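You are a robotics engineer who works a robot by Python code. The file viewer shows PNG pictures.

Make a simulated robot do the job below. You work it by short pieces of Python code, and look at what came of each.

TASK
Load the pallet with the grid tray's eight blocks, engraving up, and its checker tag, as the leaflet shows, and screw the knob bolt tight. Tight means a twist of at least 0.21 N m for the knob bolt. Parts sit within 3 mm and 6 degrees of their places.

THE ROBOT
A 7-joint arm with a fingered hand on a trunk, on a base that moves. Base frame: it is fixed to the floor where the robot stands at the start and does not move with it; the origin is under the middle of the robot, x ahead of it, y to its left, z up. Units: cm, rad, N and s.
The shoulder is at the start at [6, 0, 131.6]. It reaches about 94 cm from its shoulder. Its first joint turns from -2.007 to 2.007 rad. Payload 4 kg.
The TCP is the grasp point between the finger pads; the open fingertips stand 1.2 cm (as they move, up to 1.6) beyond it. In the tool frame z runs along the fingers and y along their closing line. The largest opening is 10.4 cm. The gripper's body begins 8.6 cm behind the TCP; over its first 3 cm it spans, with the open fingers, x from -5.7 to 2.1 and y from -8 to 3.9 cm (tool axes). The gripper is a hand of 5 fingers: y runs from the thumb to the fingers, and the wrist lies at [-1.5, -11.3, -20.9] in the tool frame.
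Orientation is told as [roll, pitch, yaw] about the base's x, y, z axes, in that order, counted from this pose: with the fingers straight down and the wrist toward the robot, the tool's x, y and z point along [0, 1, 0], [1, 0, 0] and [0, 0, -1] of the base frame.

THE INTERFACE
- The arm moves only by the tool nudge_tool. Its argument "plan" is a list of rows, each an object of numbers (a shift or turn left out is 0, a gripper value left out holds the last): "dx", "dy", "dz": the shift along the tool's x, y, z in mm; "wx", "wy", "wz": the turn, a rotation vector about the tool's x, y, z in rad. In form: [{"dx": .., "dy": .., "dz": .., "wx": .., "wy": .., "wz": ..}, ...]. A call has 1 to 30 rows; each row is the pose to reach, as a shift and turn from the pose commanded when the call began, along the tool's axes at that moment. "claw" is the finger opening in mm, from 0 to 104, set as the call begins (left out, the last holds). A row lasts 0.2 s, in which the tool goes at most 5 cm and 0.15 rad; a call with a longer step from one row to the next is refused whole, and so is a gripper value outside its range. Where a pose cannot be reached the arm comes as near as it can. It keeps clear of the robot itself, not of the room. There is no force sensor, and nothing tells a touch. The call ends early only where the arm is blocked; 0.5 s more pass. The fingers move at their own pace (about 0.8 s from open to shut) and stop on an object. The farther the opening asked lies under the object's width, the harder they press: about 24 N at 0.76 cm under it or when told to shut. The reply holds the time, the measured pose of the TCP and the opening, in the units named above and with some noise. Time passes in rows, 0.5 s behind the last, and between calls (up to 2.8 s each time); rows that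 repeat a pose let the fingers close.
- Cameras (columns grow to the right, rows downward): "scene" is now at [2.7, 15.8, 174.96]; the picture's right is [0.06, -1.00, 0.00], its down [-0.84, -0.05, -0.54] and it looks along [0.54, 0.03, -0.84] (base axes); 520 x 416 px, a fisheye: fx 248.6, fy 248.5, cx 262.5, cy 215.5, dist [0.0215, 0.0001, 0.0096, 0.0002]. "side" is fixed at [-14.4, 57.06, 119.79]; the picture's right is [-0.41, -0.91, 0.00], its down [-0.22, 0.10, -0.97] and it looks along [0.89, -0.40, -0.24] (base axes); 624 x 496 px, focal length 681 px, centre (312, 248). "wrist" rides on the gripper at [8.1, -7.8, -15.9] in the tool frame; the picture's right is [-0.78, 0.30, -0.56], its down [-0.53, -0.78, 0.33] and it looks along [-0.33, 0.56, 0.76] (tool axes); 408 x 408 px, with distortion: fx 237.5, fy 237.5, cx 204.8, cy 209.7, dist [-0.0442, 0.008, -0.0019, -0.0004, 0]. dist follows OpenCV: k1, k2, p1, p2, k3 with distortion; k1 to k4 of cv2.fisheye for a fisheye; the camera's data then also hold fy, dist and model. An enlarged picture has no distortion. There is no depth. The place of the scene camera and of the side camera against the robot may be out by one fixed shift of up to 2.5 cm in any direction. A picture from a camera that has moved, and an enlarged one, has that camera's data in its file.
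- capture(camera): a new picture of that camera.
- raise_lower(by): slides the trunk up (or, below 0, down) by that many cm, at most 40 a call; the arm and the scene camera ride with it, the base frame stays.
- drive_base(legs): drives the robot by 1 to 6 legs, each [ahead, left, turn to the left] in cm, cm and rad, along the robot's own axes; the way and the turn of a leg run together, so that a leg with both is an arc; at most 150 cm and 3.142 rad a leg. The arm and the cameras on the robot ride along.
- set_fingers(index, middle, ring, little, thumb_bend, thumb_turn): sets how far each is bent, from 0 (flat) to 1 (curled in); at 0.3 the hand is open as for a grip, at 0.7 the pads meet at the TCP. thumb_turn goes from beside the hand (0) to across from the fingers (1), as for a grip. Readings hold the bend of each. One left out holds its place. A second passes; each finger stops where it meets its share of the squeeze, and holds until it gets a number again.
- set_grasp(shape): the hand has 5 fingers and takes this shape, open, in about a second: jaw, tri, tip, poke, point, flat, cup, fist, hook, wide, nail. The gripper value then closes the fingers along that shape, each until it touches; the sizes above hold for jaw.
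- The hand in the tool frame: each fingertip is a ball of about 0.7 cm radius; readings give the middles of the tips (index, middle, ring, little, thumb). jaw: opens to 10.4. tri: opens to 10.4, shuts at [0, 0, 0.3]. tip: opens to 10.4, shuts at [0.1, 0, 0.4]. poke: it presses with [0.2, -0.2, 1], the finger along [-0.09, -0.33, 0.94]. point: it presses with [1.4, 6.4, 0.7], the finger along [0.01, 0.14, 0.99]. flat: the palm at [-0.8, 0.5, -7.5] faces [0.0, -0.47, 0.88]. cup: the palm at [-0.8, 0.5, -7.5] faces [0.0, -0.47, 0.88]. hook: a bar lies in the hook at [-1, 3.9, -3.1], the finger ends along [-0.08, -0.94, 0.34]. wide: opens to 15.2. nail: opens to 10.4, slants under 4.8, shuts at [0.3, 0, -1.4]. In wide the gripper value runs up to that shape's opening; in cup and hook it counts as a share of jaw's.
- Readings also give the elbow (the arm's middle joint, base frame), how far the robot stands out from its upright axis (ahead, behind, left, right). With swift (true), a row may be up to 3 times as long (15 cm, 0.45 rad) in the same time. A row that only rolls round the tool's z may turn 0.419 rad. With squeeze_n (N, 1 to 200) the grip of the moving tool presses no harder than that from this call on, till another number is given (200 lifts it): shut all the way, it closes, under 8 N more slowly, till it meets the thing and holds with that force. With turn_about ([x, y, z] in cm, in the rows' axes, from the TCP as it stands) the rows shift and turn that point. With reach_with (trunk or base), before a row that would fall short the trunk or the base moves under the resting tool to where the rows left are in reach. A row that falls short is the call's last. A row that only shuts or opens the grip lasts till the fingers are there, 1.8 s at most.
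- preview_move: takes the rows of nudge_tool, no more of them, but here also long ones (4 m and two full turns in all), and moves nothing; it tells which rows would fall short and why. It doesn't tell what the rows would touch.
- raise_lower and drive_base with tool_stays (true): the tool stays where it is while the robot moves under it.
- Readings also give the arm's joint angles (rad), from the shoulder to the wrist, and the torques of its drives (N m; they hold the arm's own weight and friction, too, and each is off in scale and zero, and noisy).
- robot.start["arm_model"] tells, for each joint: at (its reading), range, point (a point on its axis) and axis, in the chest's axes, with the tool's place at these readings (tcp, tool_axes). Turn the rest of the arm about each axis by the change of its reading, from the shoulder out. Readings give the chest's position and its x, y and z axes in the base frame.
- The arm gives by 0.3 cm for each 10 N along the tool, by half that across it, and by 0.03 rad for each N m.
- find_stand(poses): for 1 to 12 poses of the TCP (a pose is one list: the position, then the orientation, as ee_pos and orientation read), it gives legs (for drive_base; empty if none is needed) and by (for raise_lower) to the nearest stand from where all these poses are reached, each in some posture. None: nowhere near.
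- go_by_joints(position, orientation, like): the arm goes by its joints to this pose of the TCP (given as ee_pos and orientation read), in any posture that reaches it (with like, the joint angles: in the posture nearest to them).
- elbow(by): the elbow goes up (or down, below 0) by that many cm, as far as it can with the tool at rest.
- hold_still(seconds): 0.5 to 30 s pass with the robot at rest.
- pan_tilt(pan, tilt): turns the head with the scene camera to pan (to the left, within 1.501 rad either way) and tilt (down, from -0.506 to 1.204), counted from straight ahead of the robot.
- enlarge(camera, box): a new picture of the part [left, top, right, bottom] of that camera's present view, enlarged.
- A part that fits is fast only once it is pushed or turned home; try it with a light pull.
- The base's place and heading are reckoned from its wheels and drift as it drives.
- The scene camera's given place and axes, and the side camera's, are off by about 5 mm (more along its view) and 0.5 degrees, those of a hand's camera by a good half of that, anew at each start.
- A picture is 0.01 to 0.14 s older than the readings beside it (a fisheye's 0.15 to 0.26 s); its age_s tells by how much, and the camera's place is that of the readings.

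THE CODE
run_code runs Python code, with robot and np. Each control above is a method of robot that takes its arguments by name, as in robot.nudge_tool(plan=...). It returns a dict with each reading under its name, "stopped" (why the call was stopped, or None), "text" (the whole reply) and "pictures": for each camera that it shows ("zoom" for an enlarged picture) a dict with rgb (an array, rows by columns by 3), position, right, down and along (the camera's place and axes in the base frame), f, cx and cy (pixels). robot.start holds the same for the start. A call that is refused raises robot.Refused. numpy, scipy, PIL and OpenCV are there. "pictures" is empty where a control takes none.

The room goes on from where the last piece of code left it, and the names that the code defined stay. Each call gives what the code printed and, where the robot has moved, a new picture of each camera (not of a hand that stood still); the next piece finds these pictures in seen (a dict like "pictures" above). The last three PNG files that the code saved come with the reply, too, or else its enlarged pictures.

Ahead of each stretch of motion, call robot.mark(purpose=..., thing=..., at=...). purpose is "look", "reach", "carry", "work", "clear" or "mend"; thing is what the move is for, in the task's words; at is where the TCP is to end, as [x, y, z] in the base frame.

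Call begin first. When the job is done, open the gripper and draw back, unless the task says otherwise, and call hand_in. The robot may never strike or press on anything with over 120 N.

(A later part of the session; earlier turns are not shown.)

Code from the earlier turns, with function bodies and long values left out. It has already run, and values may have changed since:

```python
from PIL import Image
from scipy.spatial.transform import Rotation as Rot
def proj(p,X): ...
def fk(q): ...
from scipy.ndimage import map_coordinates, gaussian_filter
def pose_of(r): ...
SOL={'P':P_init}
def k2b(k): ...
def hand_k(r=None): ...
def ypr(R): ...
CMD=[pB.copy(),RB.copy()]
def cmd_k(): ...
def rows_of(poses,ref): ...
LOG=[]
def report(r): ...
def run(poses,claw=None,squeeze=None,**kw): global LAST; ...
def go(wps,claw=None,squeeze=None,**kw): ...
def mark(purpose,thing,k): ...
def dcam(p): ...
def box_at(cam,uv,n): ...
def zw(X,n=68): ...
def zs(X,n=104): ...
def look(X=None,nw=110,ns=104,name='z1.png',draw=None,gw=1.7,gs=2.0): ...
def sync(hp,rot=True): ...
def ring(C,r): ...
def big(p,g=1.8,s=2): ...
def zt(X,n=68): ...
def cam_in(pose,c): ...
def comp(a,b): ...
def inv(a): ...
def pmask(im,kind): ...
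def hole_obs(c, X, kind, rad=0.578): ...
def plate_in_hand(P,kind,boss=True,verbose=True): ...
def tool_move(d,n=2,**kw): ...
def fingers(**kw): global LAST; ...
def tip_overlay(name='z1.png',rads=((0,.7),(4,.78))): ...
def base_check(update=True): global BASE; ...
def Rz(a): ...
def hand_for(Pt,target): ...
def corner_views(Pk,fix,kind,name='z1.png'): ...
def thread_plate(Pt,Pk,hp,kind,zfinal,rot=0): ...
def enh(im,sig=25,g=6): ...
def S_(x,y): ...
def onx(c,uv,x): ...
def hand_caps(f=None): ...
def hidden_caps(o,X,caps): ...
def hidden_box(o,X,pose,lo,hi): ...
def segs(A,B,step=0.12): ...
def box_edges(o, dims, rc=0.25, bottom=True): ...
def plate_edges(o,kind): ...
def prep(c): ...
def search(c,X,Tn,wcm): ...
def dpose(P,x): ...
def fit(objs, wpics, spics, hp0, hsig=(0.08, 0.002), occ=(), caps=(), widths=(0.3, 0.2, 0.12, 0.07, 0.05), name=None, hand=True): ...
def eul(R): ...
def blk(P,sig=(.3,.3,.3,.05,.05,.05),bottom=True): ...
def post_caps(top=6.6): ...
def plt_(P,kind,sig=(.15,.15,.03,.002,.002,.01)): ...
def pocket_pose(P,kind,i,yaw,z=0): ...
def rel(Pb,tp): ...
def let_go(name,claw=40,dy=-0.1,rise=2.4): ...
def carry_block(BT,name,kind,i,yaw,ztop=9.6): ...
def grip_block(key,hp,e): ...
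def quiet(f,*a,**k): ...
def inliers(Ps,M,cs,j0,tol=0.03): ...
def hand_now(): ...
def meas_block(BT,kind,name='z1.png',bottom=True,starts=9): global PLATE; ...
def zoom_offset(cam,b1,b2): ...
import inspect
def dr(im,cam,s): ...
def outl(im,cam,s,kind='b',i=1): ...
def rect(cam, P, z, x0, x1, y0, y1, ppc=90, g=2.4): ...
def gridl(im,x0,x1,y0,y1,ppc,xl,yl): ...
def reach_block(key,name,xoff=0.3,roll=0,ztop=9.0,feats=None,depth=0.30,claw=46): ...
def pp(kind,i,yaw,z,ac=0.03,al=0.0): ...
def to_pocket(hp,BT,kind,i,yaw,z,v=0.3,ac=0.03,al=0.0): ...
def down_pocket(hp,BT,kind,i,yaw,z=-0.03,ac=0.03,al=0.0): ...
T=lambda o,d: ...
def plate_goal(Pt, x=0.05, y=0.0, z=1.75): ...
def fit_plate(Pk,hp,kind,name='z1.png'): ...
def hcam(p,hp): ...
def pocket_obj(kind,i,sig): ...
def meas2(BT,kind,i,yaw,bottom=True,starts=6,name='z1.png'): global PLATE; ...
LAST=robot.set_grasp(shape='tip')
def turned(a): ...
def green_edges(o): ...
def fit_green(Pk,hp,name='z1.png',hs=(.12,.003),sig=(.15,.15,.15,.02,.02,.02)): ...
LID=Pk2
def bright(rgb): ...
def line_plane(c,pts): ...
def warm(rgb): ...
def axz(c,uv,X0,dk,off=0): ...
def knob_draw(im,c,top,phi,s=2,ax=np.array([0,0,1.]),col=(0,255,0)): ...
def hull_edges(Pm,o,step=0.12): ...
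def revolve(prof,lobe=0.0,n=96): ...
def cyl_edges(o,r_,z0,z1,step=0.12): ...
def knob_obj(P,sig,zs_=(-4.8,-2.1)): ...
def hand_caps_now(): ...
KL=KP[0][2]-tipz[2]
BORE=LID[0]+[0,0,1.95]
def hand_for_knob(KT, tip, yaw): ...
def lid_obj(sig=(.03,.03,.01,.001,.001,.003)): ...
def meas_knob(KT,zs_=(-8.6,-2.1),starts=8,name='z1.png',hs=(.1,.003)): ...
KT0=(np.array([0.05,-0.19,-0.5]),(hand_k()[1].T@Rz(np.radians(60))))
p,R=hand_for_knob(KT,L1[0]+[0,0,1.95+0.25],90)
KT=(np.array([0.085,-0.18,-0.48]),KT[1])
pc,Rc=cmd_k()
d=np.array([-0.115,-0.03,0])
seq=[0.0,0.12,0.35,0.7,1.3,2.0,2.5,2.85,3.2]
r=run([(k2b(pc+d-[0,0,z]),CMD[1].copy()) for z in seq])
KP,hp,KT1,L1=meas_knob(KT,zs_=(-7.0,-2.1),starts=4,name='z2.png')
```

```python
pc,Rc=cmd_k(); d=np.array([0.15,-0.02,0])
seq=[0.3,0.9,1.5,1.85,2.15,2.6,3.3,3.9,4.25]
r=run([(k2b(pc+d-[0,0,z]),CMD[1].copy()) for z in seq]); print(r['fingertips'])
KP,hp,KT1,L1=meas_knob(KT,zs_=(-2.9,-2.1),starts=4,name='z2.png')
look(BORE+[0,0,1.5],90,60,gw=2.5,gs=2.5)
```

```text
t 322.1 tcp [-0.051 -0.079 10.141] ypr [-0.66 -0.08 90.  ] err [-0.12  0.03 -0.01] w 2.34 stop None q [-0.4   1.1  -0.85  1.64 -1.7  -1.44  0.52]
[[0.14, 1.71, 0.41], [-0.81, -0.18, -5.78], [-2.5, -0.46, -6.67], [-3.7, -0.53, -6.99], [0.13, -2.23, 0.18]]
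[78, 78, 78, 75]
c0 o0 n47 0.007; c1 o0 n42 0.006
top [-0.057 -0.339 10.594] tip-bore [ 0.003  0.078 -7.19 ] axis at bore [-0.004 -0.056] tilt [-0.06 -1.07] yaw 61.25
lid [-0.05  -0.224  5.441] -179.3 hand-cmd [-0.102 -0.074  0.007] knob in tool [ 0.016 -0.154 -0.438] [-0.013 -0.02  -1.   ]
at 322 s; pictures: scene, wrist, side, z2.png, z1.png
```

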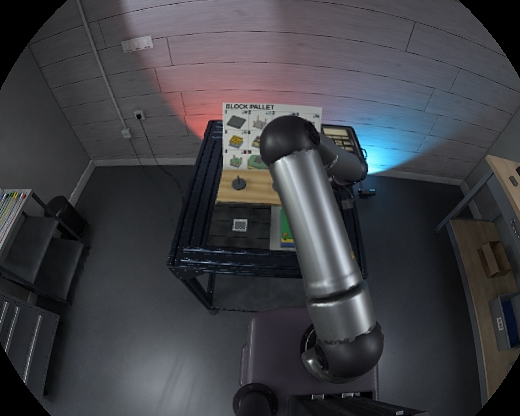

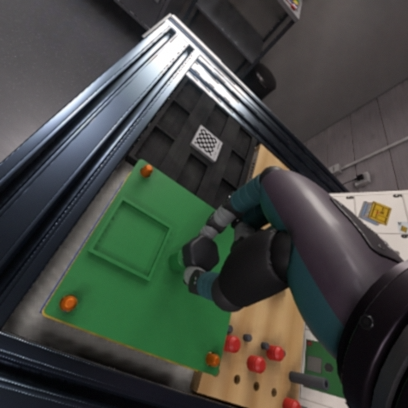

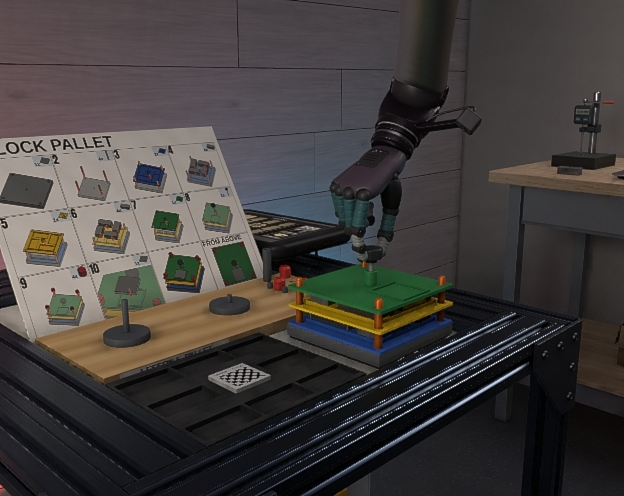

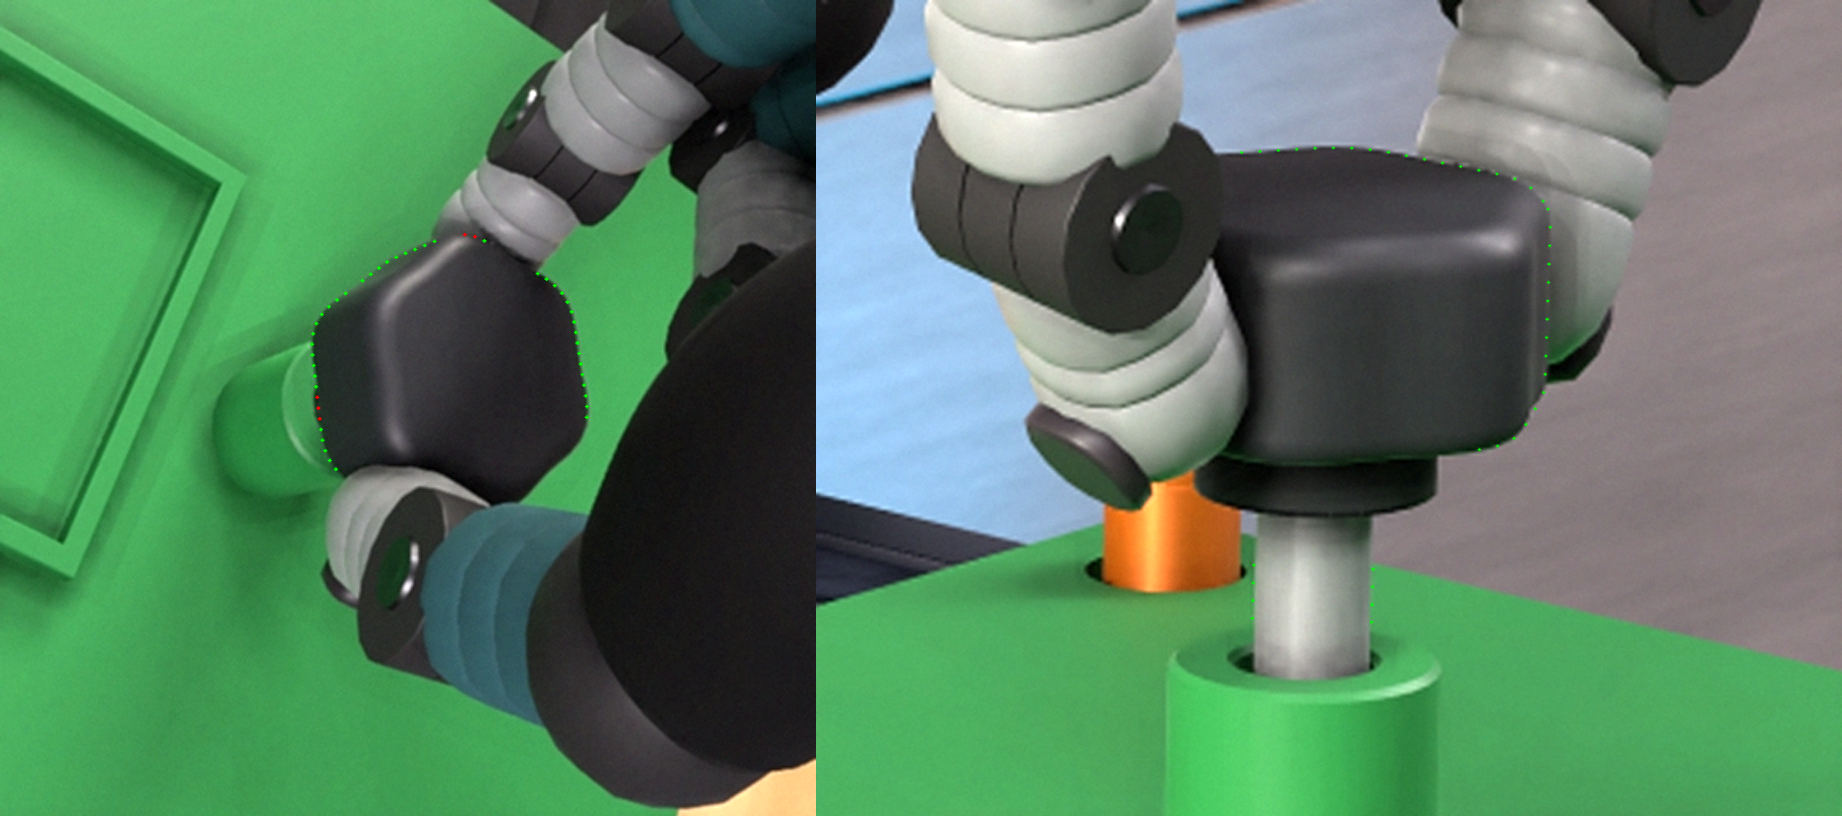

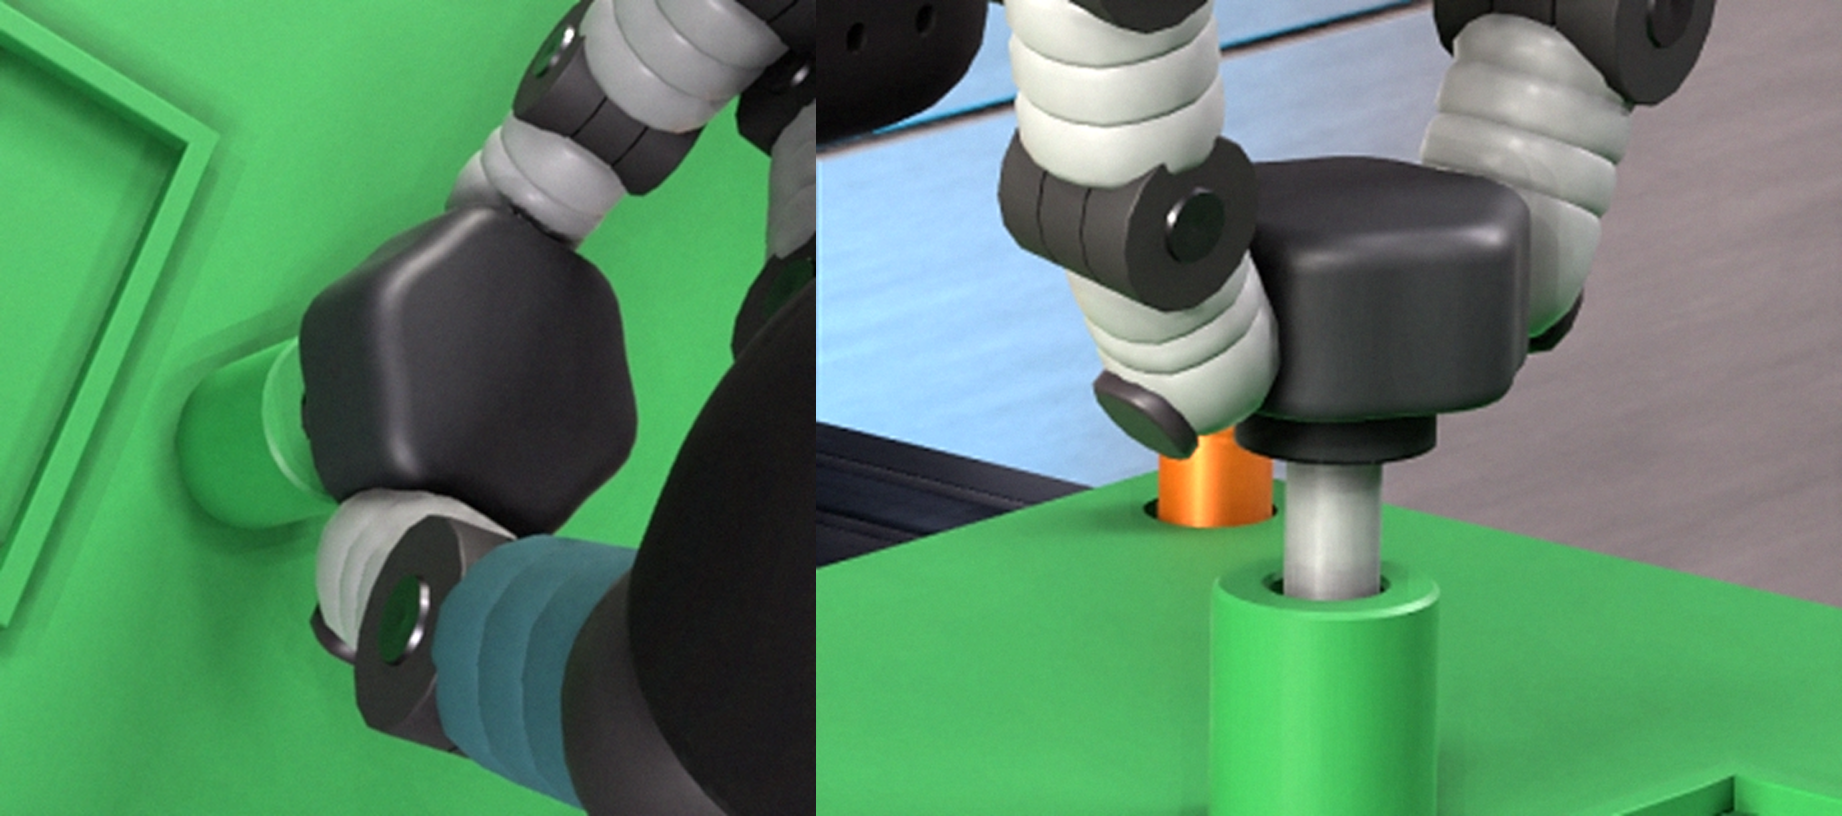

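```python
pc,Rc=cmd_k(); d=np.array([-0.04,0.11,0]); Rn=Rot.from_rotvec(np.radians([0.0,0.45,0])).as_matrix()@Rc
seq=[0.08,0.25,0.42,0.52]
r=run([(k2b(pc+d-[0,0,z]),SOL['Rk']@Rn) for z in seq]); print(r['fingertips'],r['joint torques'])
KP,hp,KT1,L1=meas_knob(KT,zs_=None,starts=4,name='z2.png')
```

```text
t 323.1 tcp [-0.036  0.161  9.581] ypr [-0.15 -0.02 89.95] err [-0.06  0.16 -0.05] w 2.34 stop None q [-0.4   1.11 -0.85  1.64 -1.7  -1.44  0.53]
[[0.14, 1.71, 0.41], [-0.81, -0.18, -5.78], [-2.5, -0.46, -6.67], [-3.7, -0.53, -6.99], [-0.04, -2.05, 0.24]] [0.05, -17.83, -5.37, -2.51, 0.5, -0.69, 0.05]
[60, 57, 56, 54]
c0 o0 n44 0.008; c1 o0 n28 0.006
top [-0.122 -0.122 10.129] tip-bore [-0.034 -0.341 -7.648] axis at bore [-0.061 -0.02 ] tilt [-0.2  2.4] yaw 61.14
lid [-0.052 -0.216  5.441] -179.31 hand-cmd [-0.074  0.039 -0.057] knob in tool [ 0.069 -0.162 -0.557] [-0.005  0.038 -0.999]
at 323 s; pictures: scene, wrist, side, z2.png
```

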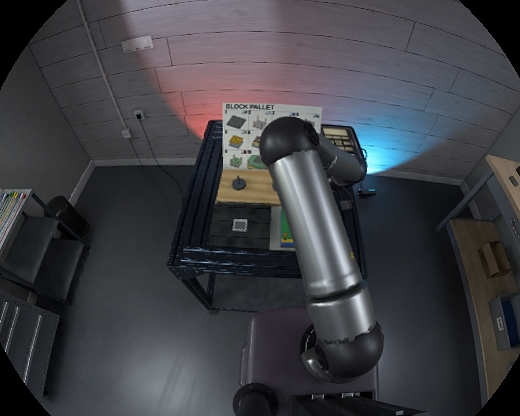

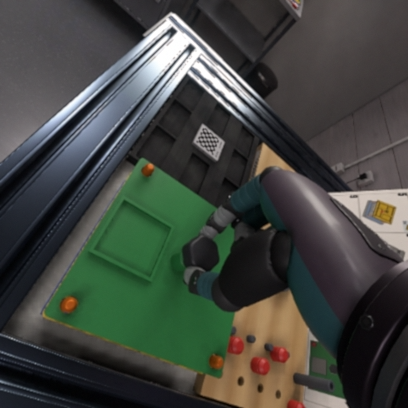

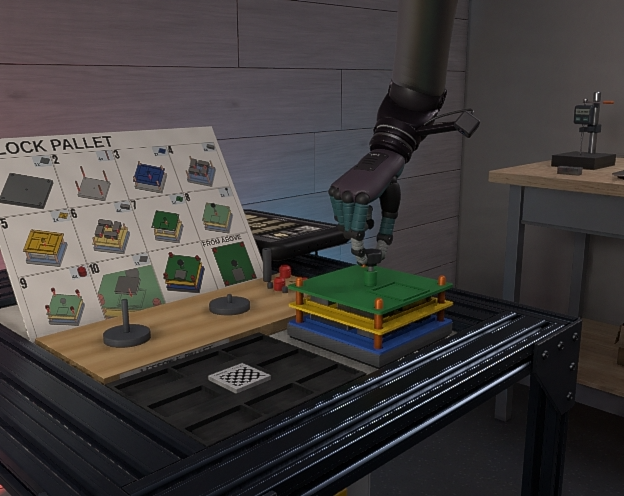

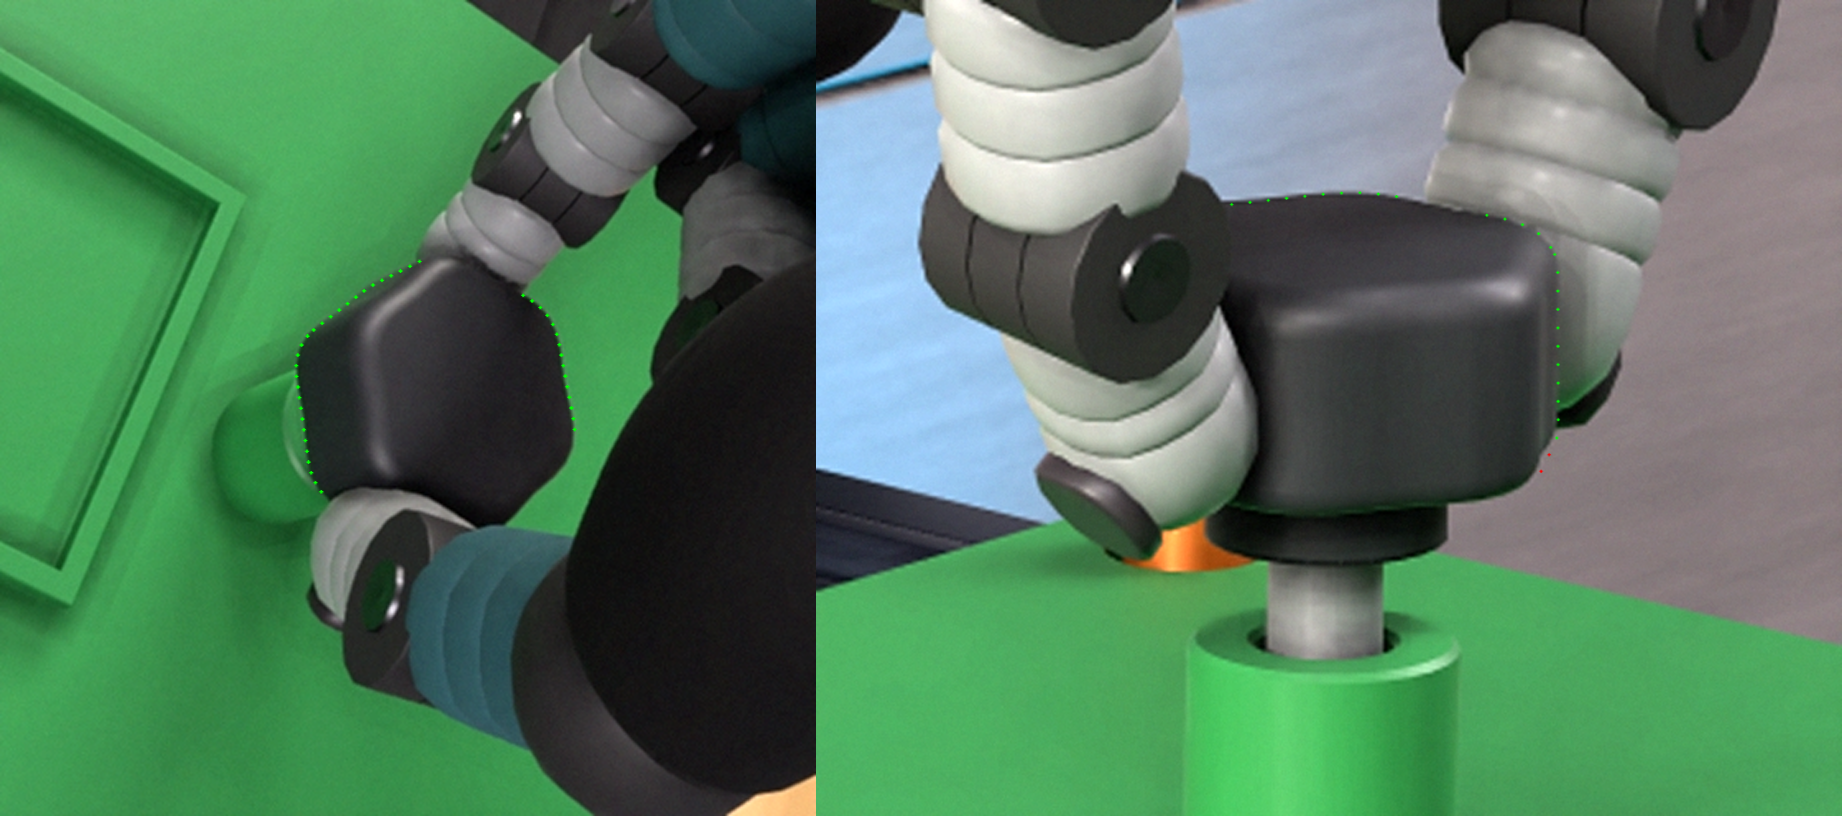

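```python
GBOX=box_at('side',suv(BORE+[0,0,0.9]),44) if 'suv' in globals() else None
def gap_pic():
    c=dcam(zs(BORE+[0,0,0.9],44)); return c
def gap(c=None,show=None):
    c=c or gap_pic(); hd=(c['position']-BORE)*[1,1,0]; hd/=np.linalg.norm(hd); e=np.cross([0,0,1.],hd); out=[]
    for a in (-0.75,-0.68,0.68,0.75,0.0):
        zz=np.arange(-0.3,1.6,0.004); P=BORE+0.795*(np.cos(a)*hd+np.sin(a)*e)+np.outer(zz,[0,0,1.]); q=proj(c,P)
        v=np.stack([map_coordinates(gaussian_filter(c['rgb'][...,k].astype(float),0.8),[q[:,1]-.5,q[:,0]-.5],order=1) for k in range(3)],1).max(1)
        k=np.flatnonzero((v<22)&(zz>-0.1)); runs=np.split(k,np.flatnonzero(np.diff(k)>1)+1); runs=[r_ for r_ in runs if len(r_)>40]
        out.append(zz[runs[0][0]] if runs else np.nan)
    return np.round(out,3)
g0=gap_pic(); print(gap(g0))
pc,Rc=cmd_k()
r=run([(k2b(pc-[0,0,z]),CMD[1].copy()) for z in (0.14,0.28,0.4)]); print(r['fingertips'],r['joint torques'])
g1=gap_pic(); print(gap(g1))
Image.fromarray(np.hstack([big(g0,2.5,1),big(g1,2.5,1)])).save('z1.png')
```

```text
[0.776 0.776 0.788 0.792 0.876]
t 323.8 tcp [-0.074  0.143  9.331] ypr [-0.15 -0.02 89.95] err [-0.1   0.14  0.1 ] w 2.33 stop None q [-0.4   1.12 -0.84  1.63 -1.7  -1.43  0.53]
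[[0.1, 1.64, 0.47], [-0.81, -0.18, -5.78], [-2.5, -0.46, -6.67], [-3.7, -0.53, -6.99], [-0.04, -2.05, 0.24]] [0.24, -15.7, -4.51, -2.25, 0.35, -0.17, -0.04]
[0.58  0.576 0.572 0.572 0.656]
at 324 s; pictures: scene, wrist, side, z1.png
```

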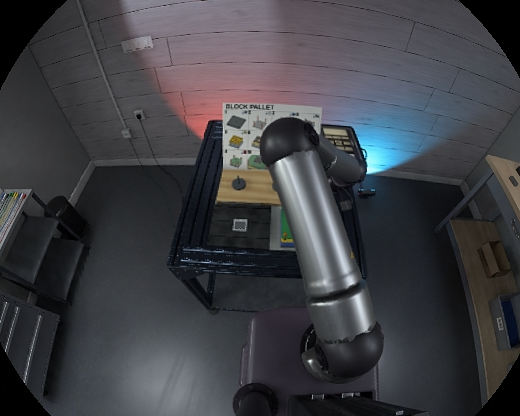

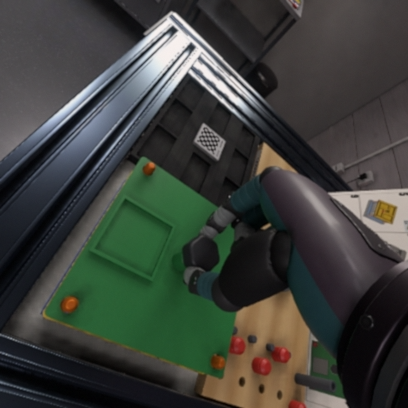

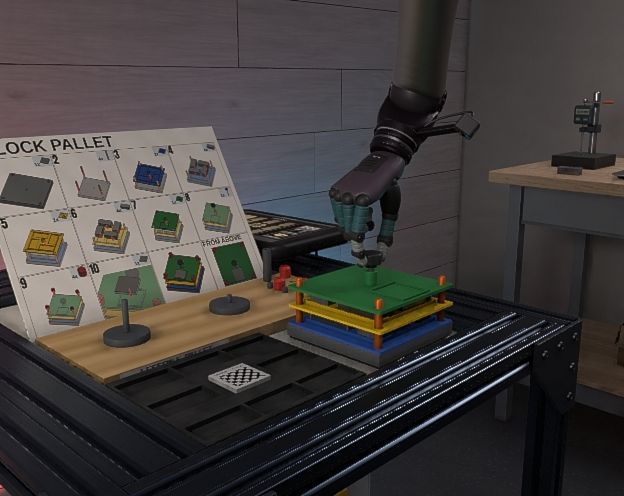

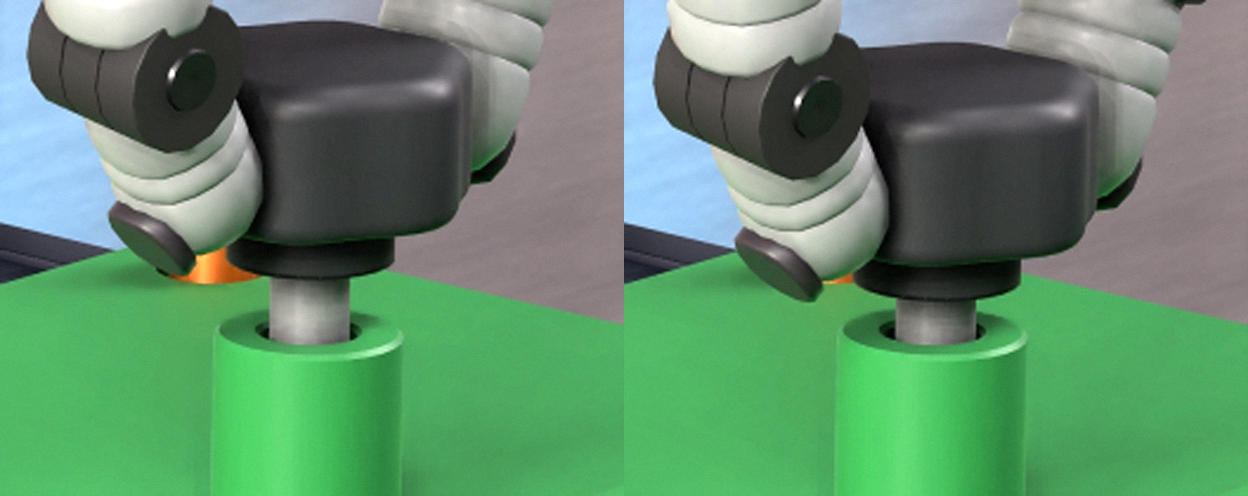

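```python
print(LAST["joints allow a turn about the tool's z of"], [ (j['range']) for j in robot.start['arm_model']['joints']] if 'joints' in robot.start['arm_model'] else robot.start['arm_model'].keys())
for tot in (180,210,240,270):
    n=int(np.ceil(np.radians(tot)/0.3)); rows=[dict(wz=np.radians(tot)*(i+1)/n,dz=0.1*i) for i in range(n)]
    try: print(tot,robot.preview_move(plan=rows,turn_about=[0.06,-0.16,0])['text'][:260])
    except Exception as ex: print(tot,'ERR',ex)
for tot in (-30,-60):
    rows=[dict(wz=np.radians(tot)*(i+1)/4) for i in range(4)]
    print(tot,robot.preview_move(plan=rows)['text'][:200])
```

```text
[5.236, -4.363] dict_keys(['at', 'range', 'point', 'axis', 'slides', 'tcp', 'tool_axes'])
180 every row is in reach
fingertips at the last pose, as now bent (base frame): [[63.9, 11.9, 95.2], [62.4, 13.2, 101.4], [60.7, 12.8, 102.2], [59.5, 12.5, 102.6], [62.5, 15.3, 95.5]]
210 every row is in reach
fingertips at the last pose, as now bent (base frame): [[63.0, 11.8, 95.2], [62.3, 13.7, 101.4], [60.7, 14.1, 102.2], [59.5, 14.4, 102.6], [63.5, 15.4, 95.4]]
240 every row is in reach
fingertips at the last pose, as now bent (base frame): [[62.1, 12.1, 95.2], [62.5, 14.1, 101.4], [61.3, 15.3, 102.2], [60.5, 16.1, 102.6], [64.4, 15.1, 95.4]]
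270 every row is in reach
fingertips at the last pose, as now bent (base frame): [[61.6, 12.9, 95.2], [62.9, 14.3, 101.4], [62.5, 16.0, 102.2], [62.2, 17.1, 102.6], [65.0, 14.3, 95.4]]
-30 every row is in reach
fingertips at the last pose, as now bent (base frame): [[61.9, 14.6, 95.3], [63.8, 14.1, 101.6], [65.1, 15.3, 102.4], [65.9, 16.2, 102.8], [64.8, 12.4, 95.5]]
-60 every row is in reach
fingertips at the last pose, as now bent (base frame): [[61.6, 13.8, 95.3], [63.5, 14.4, 101.6], [64.0, 16.1, 102.4], [64.3, 17.2, 102.8], [65.3, 13.3, 95.6]]
at 324 s; pictures: scene, wrist, side
```

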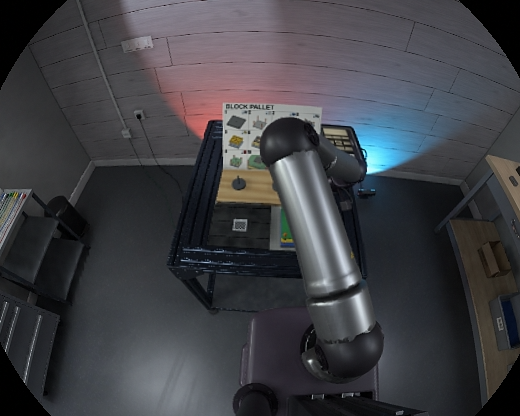

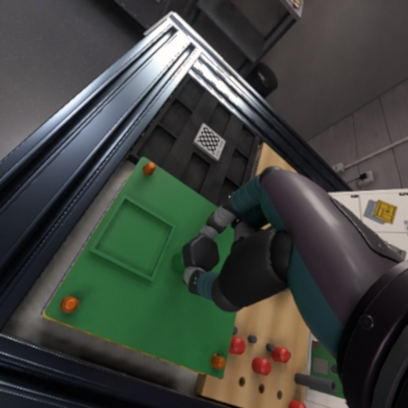

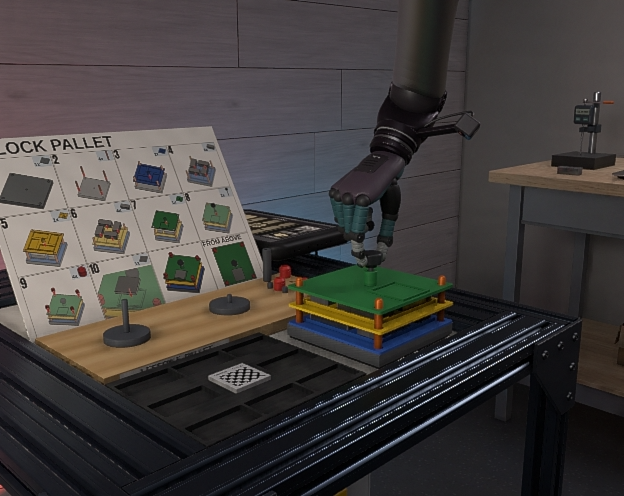

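```python
def turn_rows(deg,shift=(0,0,0),about=(0.06,-0.16),wmax=0.145,ramp=(0.35,0.7)):
    # turn about the upright line through the tool point 'about'; deg>0 is anticlockwise from above
    pc,Rc=cmd_k(); c=pc+Rc@[about[0],about[1],0]; tot=abs(np.radians(deg))
    m=max(0,int(np.ceil((tot-2*sum(ramp)*wmax)/wmax))); w=np.r_[ramp,np.ones(m),ramp[::-1]]; s=np.cumsum(w)/w.sum(); out=[]
    for t in s:
        Q=Rz(np.radians(deg)*t); out.append((k2b(c+Q@(pc-c)+np.asarray(shift)*t),SOL['Rk']@Q@Rc))
    return out
mark('work','knob bolt',hand_k()[0]-[0,0,0.06])
r=run(turn_rows(-180,(0.2,0.12,0.04))); print(r['fingertips'],r['joint torques'])
g1=gap_pic(); print(gap(g1)); base_check()
KP,hp,KT1,L1=meas_knob(KT,zs_=None,starts=4,name='z2.png')
Image.fromarray(np.hstack([big(g0,2.5,1),big(g1,2.5,1)])).save('z1.png')
```

```text
t 329.1 tcp [-0.09  -0.182  9.471] ypr [ -0.31   0.31 -90.08] err [-0.2   0.02  0.2 ] w 2.29 stop None q [-0.78  1.   -0.65  1.7  -0.1   0.78  1.96]
[[0.0, 1.75, 0.41], [-0.79, -0.18, -5.88], [-2.5, -0.46, -6.67], [-3.7, -0.53, -6.99], [0.0, -1.98, 0.23]] [-1.49, -16.47, -3.0, -3.97, 0.18, -0.25, 0.09]
[0.516 0.516 0.508 0.512 0.488]
base [-0.132 -0.153] 0.72 match [0.91, 0.87, 0.99] res 0.5
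[70, 70, 69, 66]
c0 o0 n47 0.009; c1 o0 n35 0.006
top [-0.053 -0.292  9.876] tip-bore [-0.094  0.036 -7.909] axis at bore [-0.029 -0.054] tilt [ 0.48 -0.66] yaw -118.84
lid [-0.045 -0.209  5.441] -179.35 hand-cmd [-0.123 -0.099  0.153] knob in tool [-0.039 -0.011 -0.454] [ 0.     0.005 -1.   ]
at 329 s; pictures: scene, wrist, side, z2.png, z1.png
```

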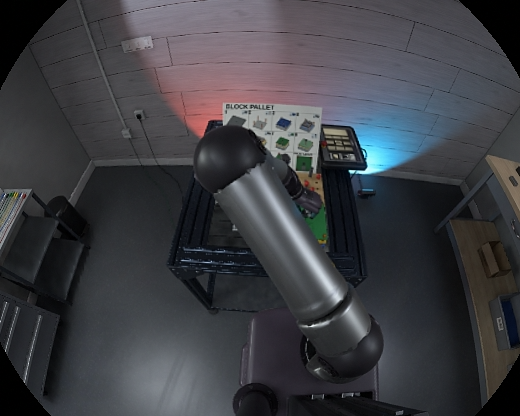

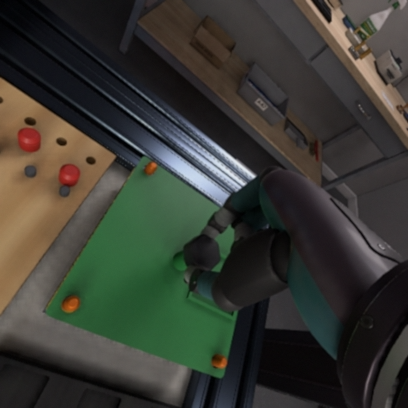

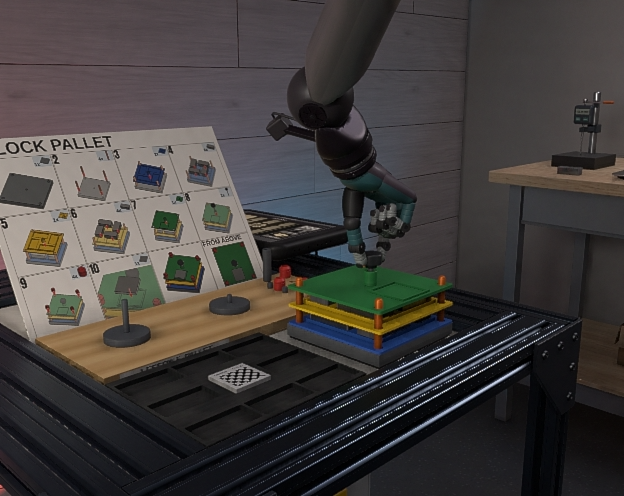

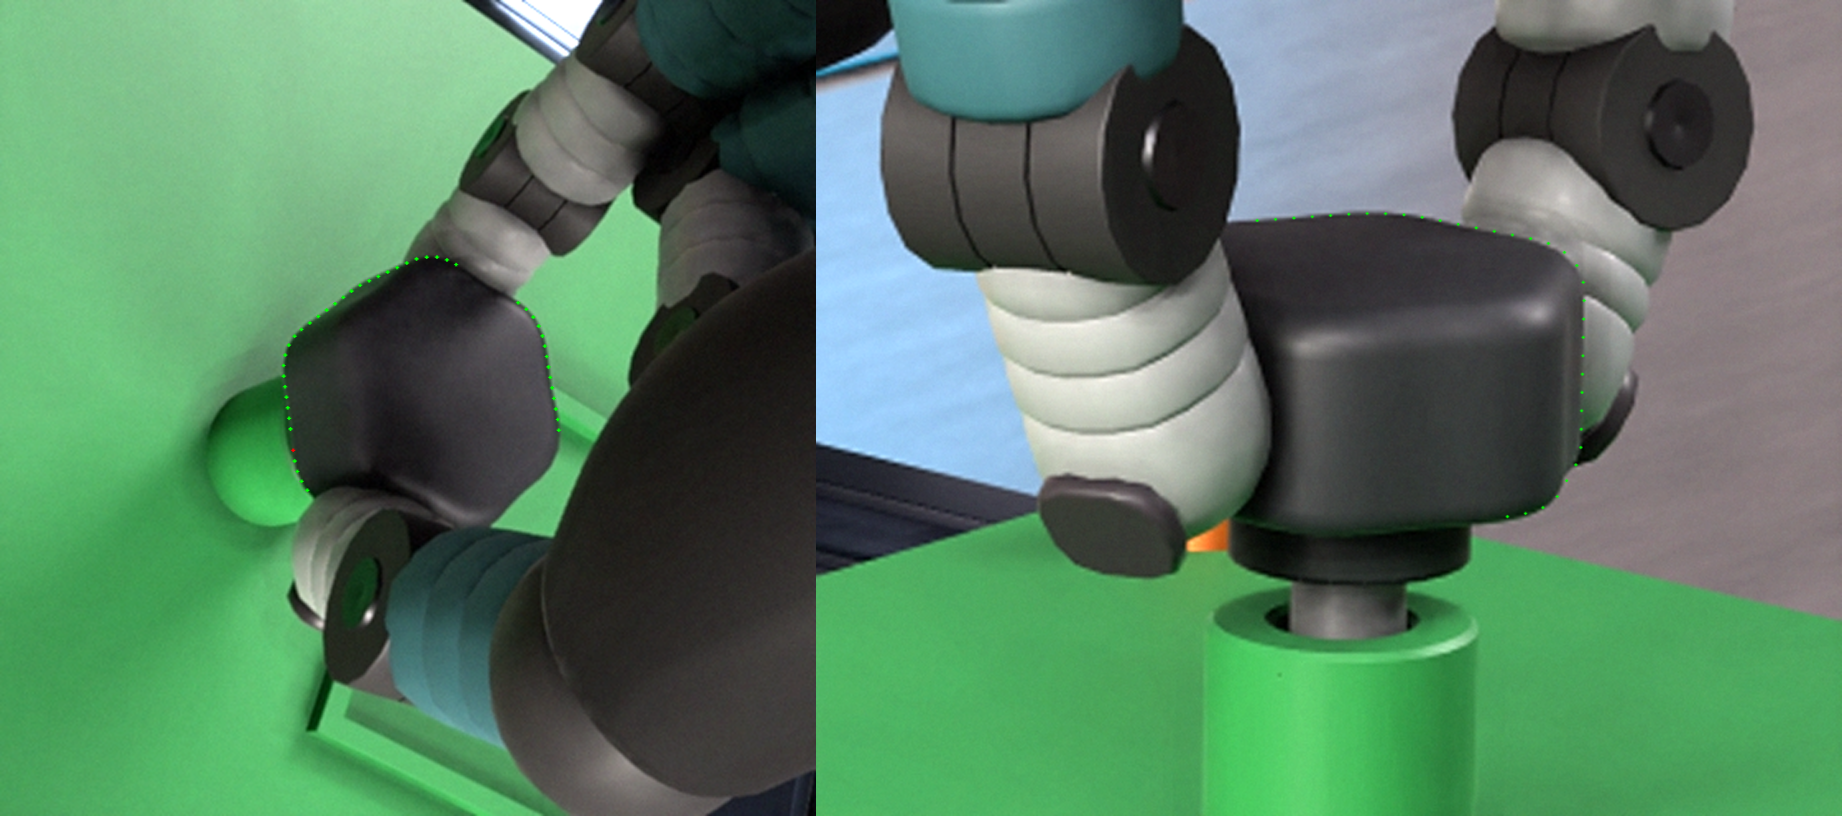

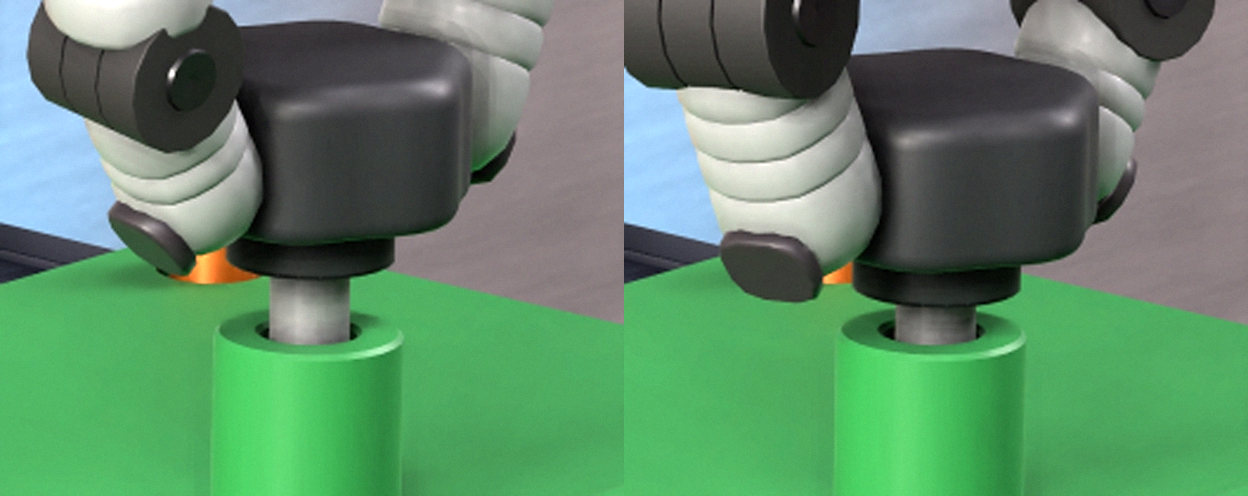

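```python
def roll(deg,wmax,claw=None,squeeze=None,dz=0.0,wait=0,ramp=(0.35,0.7)):
    # roll about the tool's z; deg>0 is clockwise from above
    tot=abs(np.radians(deg)); m=max(0,int(np.ceil((tot-2*sum(ramp)*wmax)/wmax))); w=np.r_[ramp,np.ones(m),ramp[::-1]]; s=np.r_[np.zeros(wait),np.cumsum(w)/w.sum()]
    p,R=CMD[0].copy(),CMD[1].copy(); ps=[(p+R[:,2]*dz*t,R@Rz(np.radians(deg)*t)) for t in s]; assert len(ps)<=30,len(ps)
    t=robot.preview_move(plan=rows_of(ps,CMD))['text']; assert 'every row is in reach' in t,t
    return run(ps,claw,squeeze)
def knob_in_tool(z=None,yaw=None,name='z2.png'):
    # the knob stands upright on the base's centre; only the hand's place is fitted
    g=np.nanmedian(gap()[:4]); top=np.r_[KAX,BORE[2]+g+1.97]; hp0=hand_k(); rng=np.random.default_rng(0); w=[zw(top-[0,0,0.7],80)]; res=[]
    y0=np.arctan2(hp0[1][1,1],hp0[1][0,1])+np.pi/6 if yaw is None else np.radians(yaw)
    for k in range(5):
        h0=hp0 if k==0 else dpose(hp0,np.r_[rng.normal(0,.1,2),0,0,0,0])
        Ps,hp1,M,cs=quiet(fit,[knob_obj((top,Rz(y0)),(.003,.003,.003,1e-4,1e-4,.15),None)],w,[],h0,hsig=(.1,.001),widths=(.3,.2,.12,.07,.05))
        res.append((inliers(Ps,M,cs,0),Ps[0],hp1))
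    res.sort(key=lambda t:-t[0]); _,P,hp1=res[0]
    Ps,hp1,M,cs=quiet(fit,[knob_obj(P,(.003,.003,.003,1e-4,1e-4,.05),None)],w,[zs(top-[0,0,1],56)],hp1,hsig=(.05,.001),widths=(.07,.05),name=name)
    K=comp(inv(hp1),Ps[0]); mis=(np.degrees(np.arctan2(Ps[0][1][1,0],Ps[0][1][0,0])-np.arctan2(hp1[1][1,1],hp1[1][0,1])))%60-30
    print('gap %.3f'%g,'knob in tool',K[0],'flats off %.1f deg'%mis,'score',int(res[0][0]),'hand yaw',ypr(hp1[1])[2].round(1)); return K,g,mis
KAX=np.array([-0.09,-0.2])
r=roll(60,0.19,dz=0.0); print(r['fingertips'][0],r['fingertips'][4]); print(gap()); base_check()
pc,Rc=cmd_k()
r=roll(-300,0.36,claw=48,wait=1,dz=-0.08); print(r['fingertips'][0],r['fingertips'][4])
K,g,mis=knob_in_tool(); base_check()
```

```text
t 331.1 tcp [-0.123 -0.212  9.351] ypr [  -0.37   -0.3  -149.78] err [-0.23 -0.01  0.08] w 2.26 stop None q [-0.55  1.16 -0.66  1.31  0.32  1.44  2.52]
[-0.04, 1.8, 0.33] [0.06, -1.94, 0.38]
[  nan   nan 0.484 0.492 0.672]
base [-0.132 -0.152] 0.71 match [0.92, 0.87, 0.99] res 0.49
Traceback (most recent call last):
  File "code153", line 22, in <module>
    r=roll(-300,0.36,claw=48,wait=1,dz=-0.08); print(r['fingertips'][0],r['fingertips'][4])
  File "code153", line 5, in roll
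    t=robot.preview_move(plan=rows_of(ps,CMD))['text']; assert 'every row is in reach' in t,t
                                                               ^^^^^^^^^^^^^^^^^^^^^^^^^^^^
AssertionError: would fall short: row 12, 13, 14, 15, 16, 17 (row 12: joint 6, 7 at its end (1 is at the shoulder); short by 0.2 cm and 1.693 rad; another posture of the arm reaches the last pose; with reach_with the robot looks for a place from which the rows are in reach)
fingertips at the last pose, as now bent (base frame): [[61.6, 13.8, 95.5], [63.7, 14.2, 101.8], [64.2, 15.9, 102.5], [64.5, 17.0, 102.9], [65.3, 13.1, 95.6]]
at 331 s; pictures: scene, wrist, side, 1983_zoom.png, 1984_zoom.png
```

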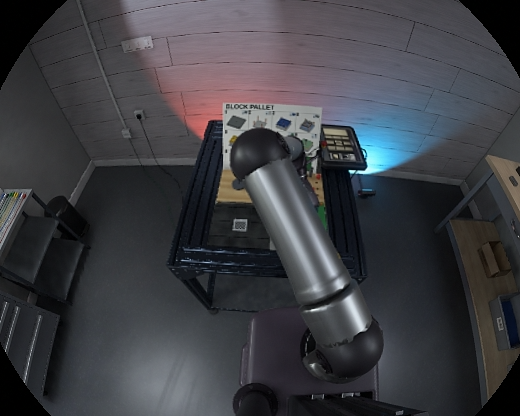

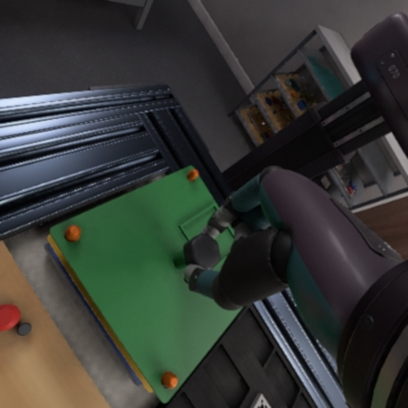

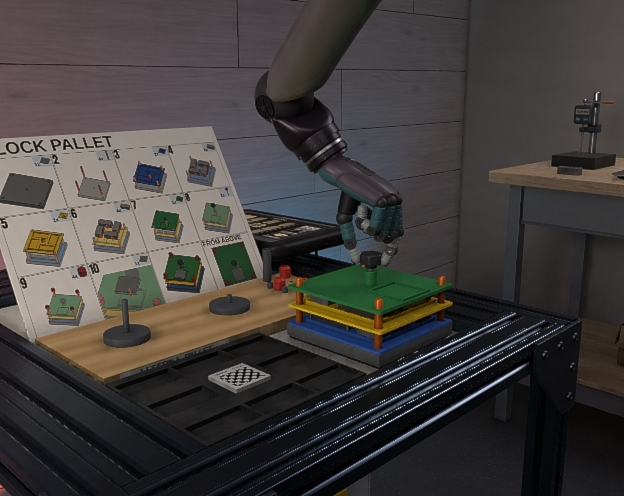

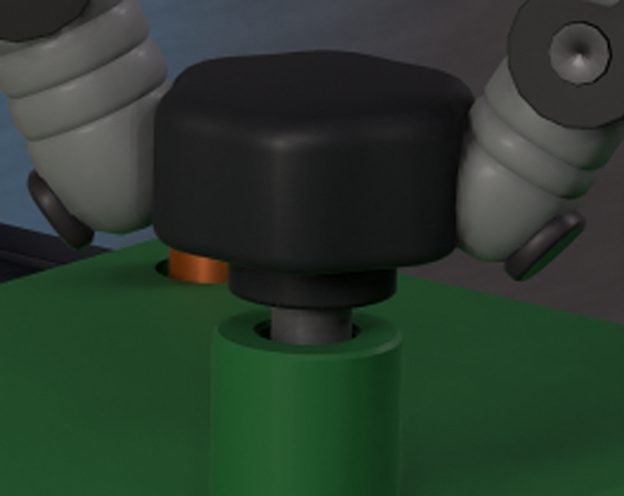

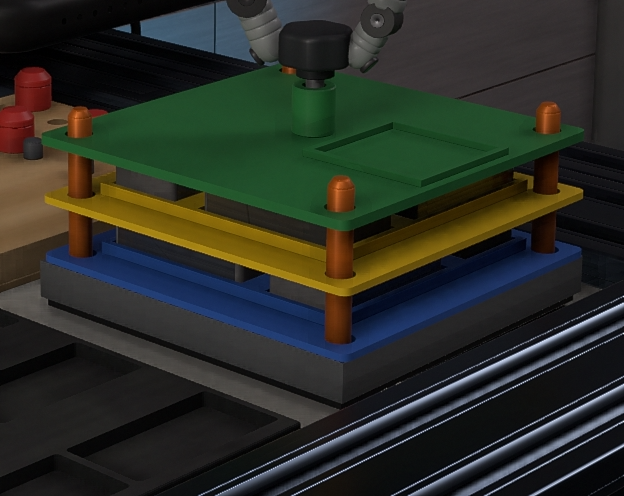

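```python
print(robot.start['arm_model']['range'], LAST["joints allow a turn about the tool's z of"], LAST['elbow'])
for tot in (180,240,300):
    for wm in (0.15,0.2,0.28,0.36):
        n=int(np.ceil(np.radians(tot)/wm))
        if n>30: continue
        rows=[dict(wz=-np.radians(tot)*(i+1)/n) for i in range(n)]
        print(tot,wm,n,robot.preview_move(plan=rows)['text'].split('\n')[0][:170])
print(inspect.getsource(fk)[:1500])
```

```text
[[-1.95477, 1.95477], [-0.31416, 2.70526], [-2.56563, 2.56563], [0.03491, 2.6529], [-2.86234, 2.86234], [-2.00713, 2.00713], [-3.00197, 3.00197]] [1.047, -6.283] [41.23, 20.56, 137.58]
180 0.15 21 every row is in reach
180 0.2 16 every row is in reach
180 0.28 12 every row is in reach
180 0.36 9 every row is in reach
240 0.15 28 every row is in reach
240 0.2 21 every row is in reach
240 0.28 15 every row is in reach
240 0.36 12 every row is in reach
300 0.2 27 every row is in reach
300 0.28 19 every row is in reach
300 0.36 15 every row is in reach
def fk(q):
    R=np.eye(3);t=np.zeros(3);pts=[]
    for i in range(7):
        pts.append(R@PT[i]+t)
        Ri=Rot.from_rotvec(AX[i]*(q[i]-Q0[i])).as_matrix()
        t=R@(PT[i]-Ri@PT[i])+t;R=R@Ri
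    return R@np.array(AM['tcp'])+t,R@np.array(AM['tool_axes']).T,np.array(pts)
at 331 s; pictures: scene, wrist, side
```

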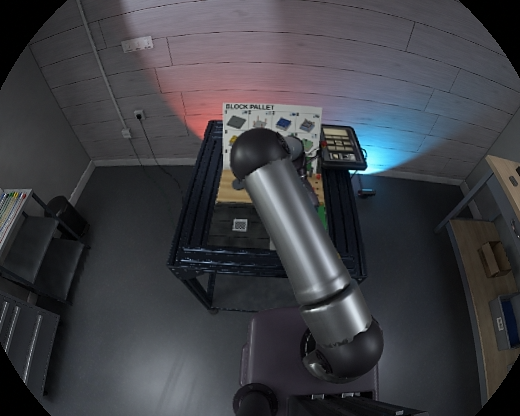

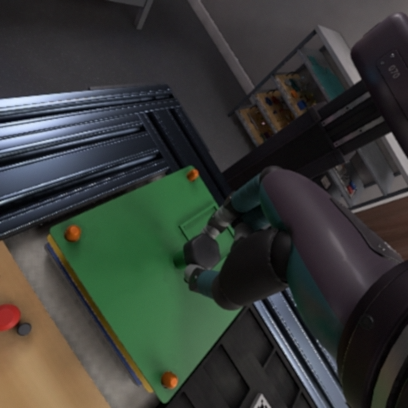

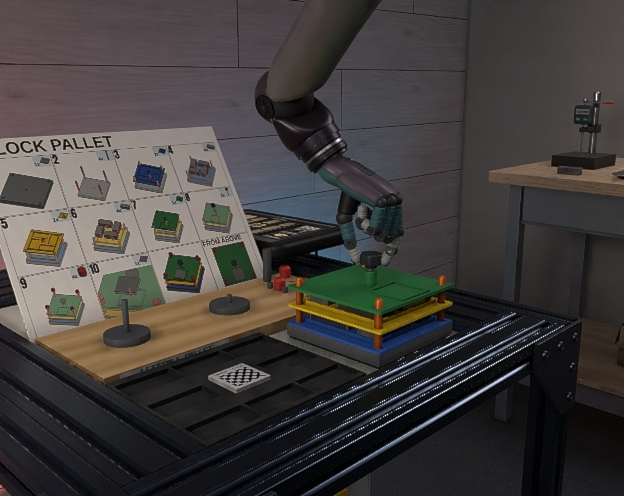

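```python
def roll(deg,wmax,claw=None,squeeze=None,dz=0.0,wait=0,ramp=(0.35,0.7),shift=(0,0)):
    # roll about the tool's z; deg>0 is clockwise from above
    global LAST
    tot=abs(np.radians(deg)); m=max(0,int(np.ceil((tot-2*sum(ramp)*wmax)/wmax))); w=np.r_[ramp,np.ones(m),ramp[::-1]]; s=np.r_[np.zeros(wait),np.cumsum(w)/w.sum()]
    rows=[dict(dz=float(dz*10*t),wz=float(np.radians(deg)*t)) for t in s]; assert len(rows)<=30,len(rows)
    t=robot.preview_move(plan=rows)['text']; assert 'every row is in reach' in t,t
    a=dict(plan=rows)
    if claw is not None: a['claw']=float(claw)
    if squeeze is not None: a['squeeze_n']=float(squeeze)
    r=robot.nudge_tool(**a); LAST=r; CMD[0]=CMD[0]+CMD[1][:,2]*dz; CMD[1]=CMD[1]@Rz(np.radians(deg))
    LOG.append((CMD[0],CMD[1],{k:v for k,v in r.items() if k!='pictures'})); report(r)
    if r['stopped'] or np.linalg.norm(pose_of(r)[0]-CMD[0])>1.0: print(r['text']); raise RuntimeError('fell short')
    return r
r=roll(-300,0.34,claw=48,wait=1,dz=-0.08); print(r['fingertips'][0],r['fingertips'][4])
K,g,mis=knob_in_tool(); base_check()
```

```text
t 336.2 tcp [ 0.122 -0.016  9.151] ypr [ -0.35  -0.43 150.16] err [ 0.02  0.19 -0.2 ] w 4.84 stop None q [-0.41  1.24 -0.81  1.26 -2.21 -1.67 -0.02]
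[-0.04, 3.03, 0.32] [0.05, -3.2, 0.36]
code153:9: RuntimeWarning: All-NaN slice encountered
  g=np.nanmedian(gap()[:4]); top=np.r_[KAX,BORE[2]+g+1.97]; hp0=hand_k(); rng=np.random.default_rng(0); w=[zw(top-[0,0,0.7],80)]; res=[]
Traceback (most recent call last):
  File "code155", line 15, in <module>
    K,g,mis=knob_in_tool(); base_check()
            ~~~~~~~~~~~~^^
  File "code153", line 9, in knob_in_tool
    g=np.nanmedian(gap()[:4]); top=np.r_[KAX,BORE[2]+g+1.97]; hp0=hand_k(); rng=np.random.default_rng(0); w=[zw(top-[0,0,0.7],80)]; res=[]
                                                                                                             ~~^^^^^^^^^^^^^^^^^^
  File "code22", line 20, in zw
    def zw(X,n=68): return Z('wrist',box_at('wrist',wuv(X),n))
                                     ~~~~~~^^^^^^^^^^^^^^^^^^
  File "code22", line 14, in box_at
    x=int(np.clip(round(uv[0]-n/2),0,W-n));y=int(np.clip(round(uv[1]-m/2),0,Hh-round(m)))
                  ~~~~~^^^^^^^^^^^
ValueError: cannot convert float NaN to integer
at 336 s; pictures: scene, wrist, side, 2001_zoom.png
```

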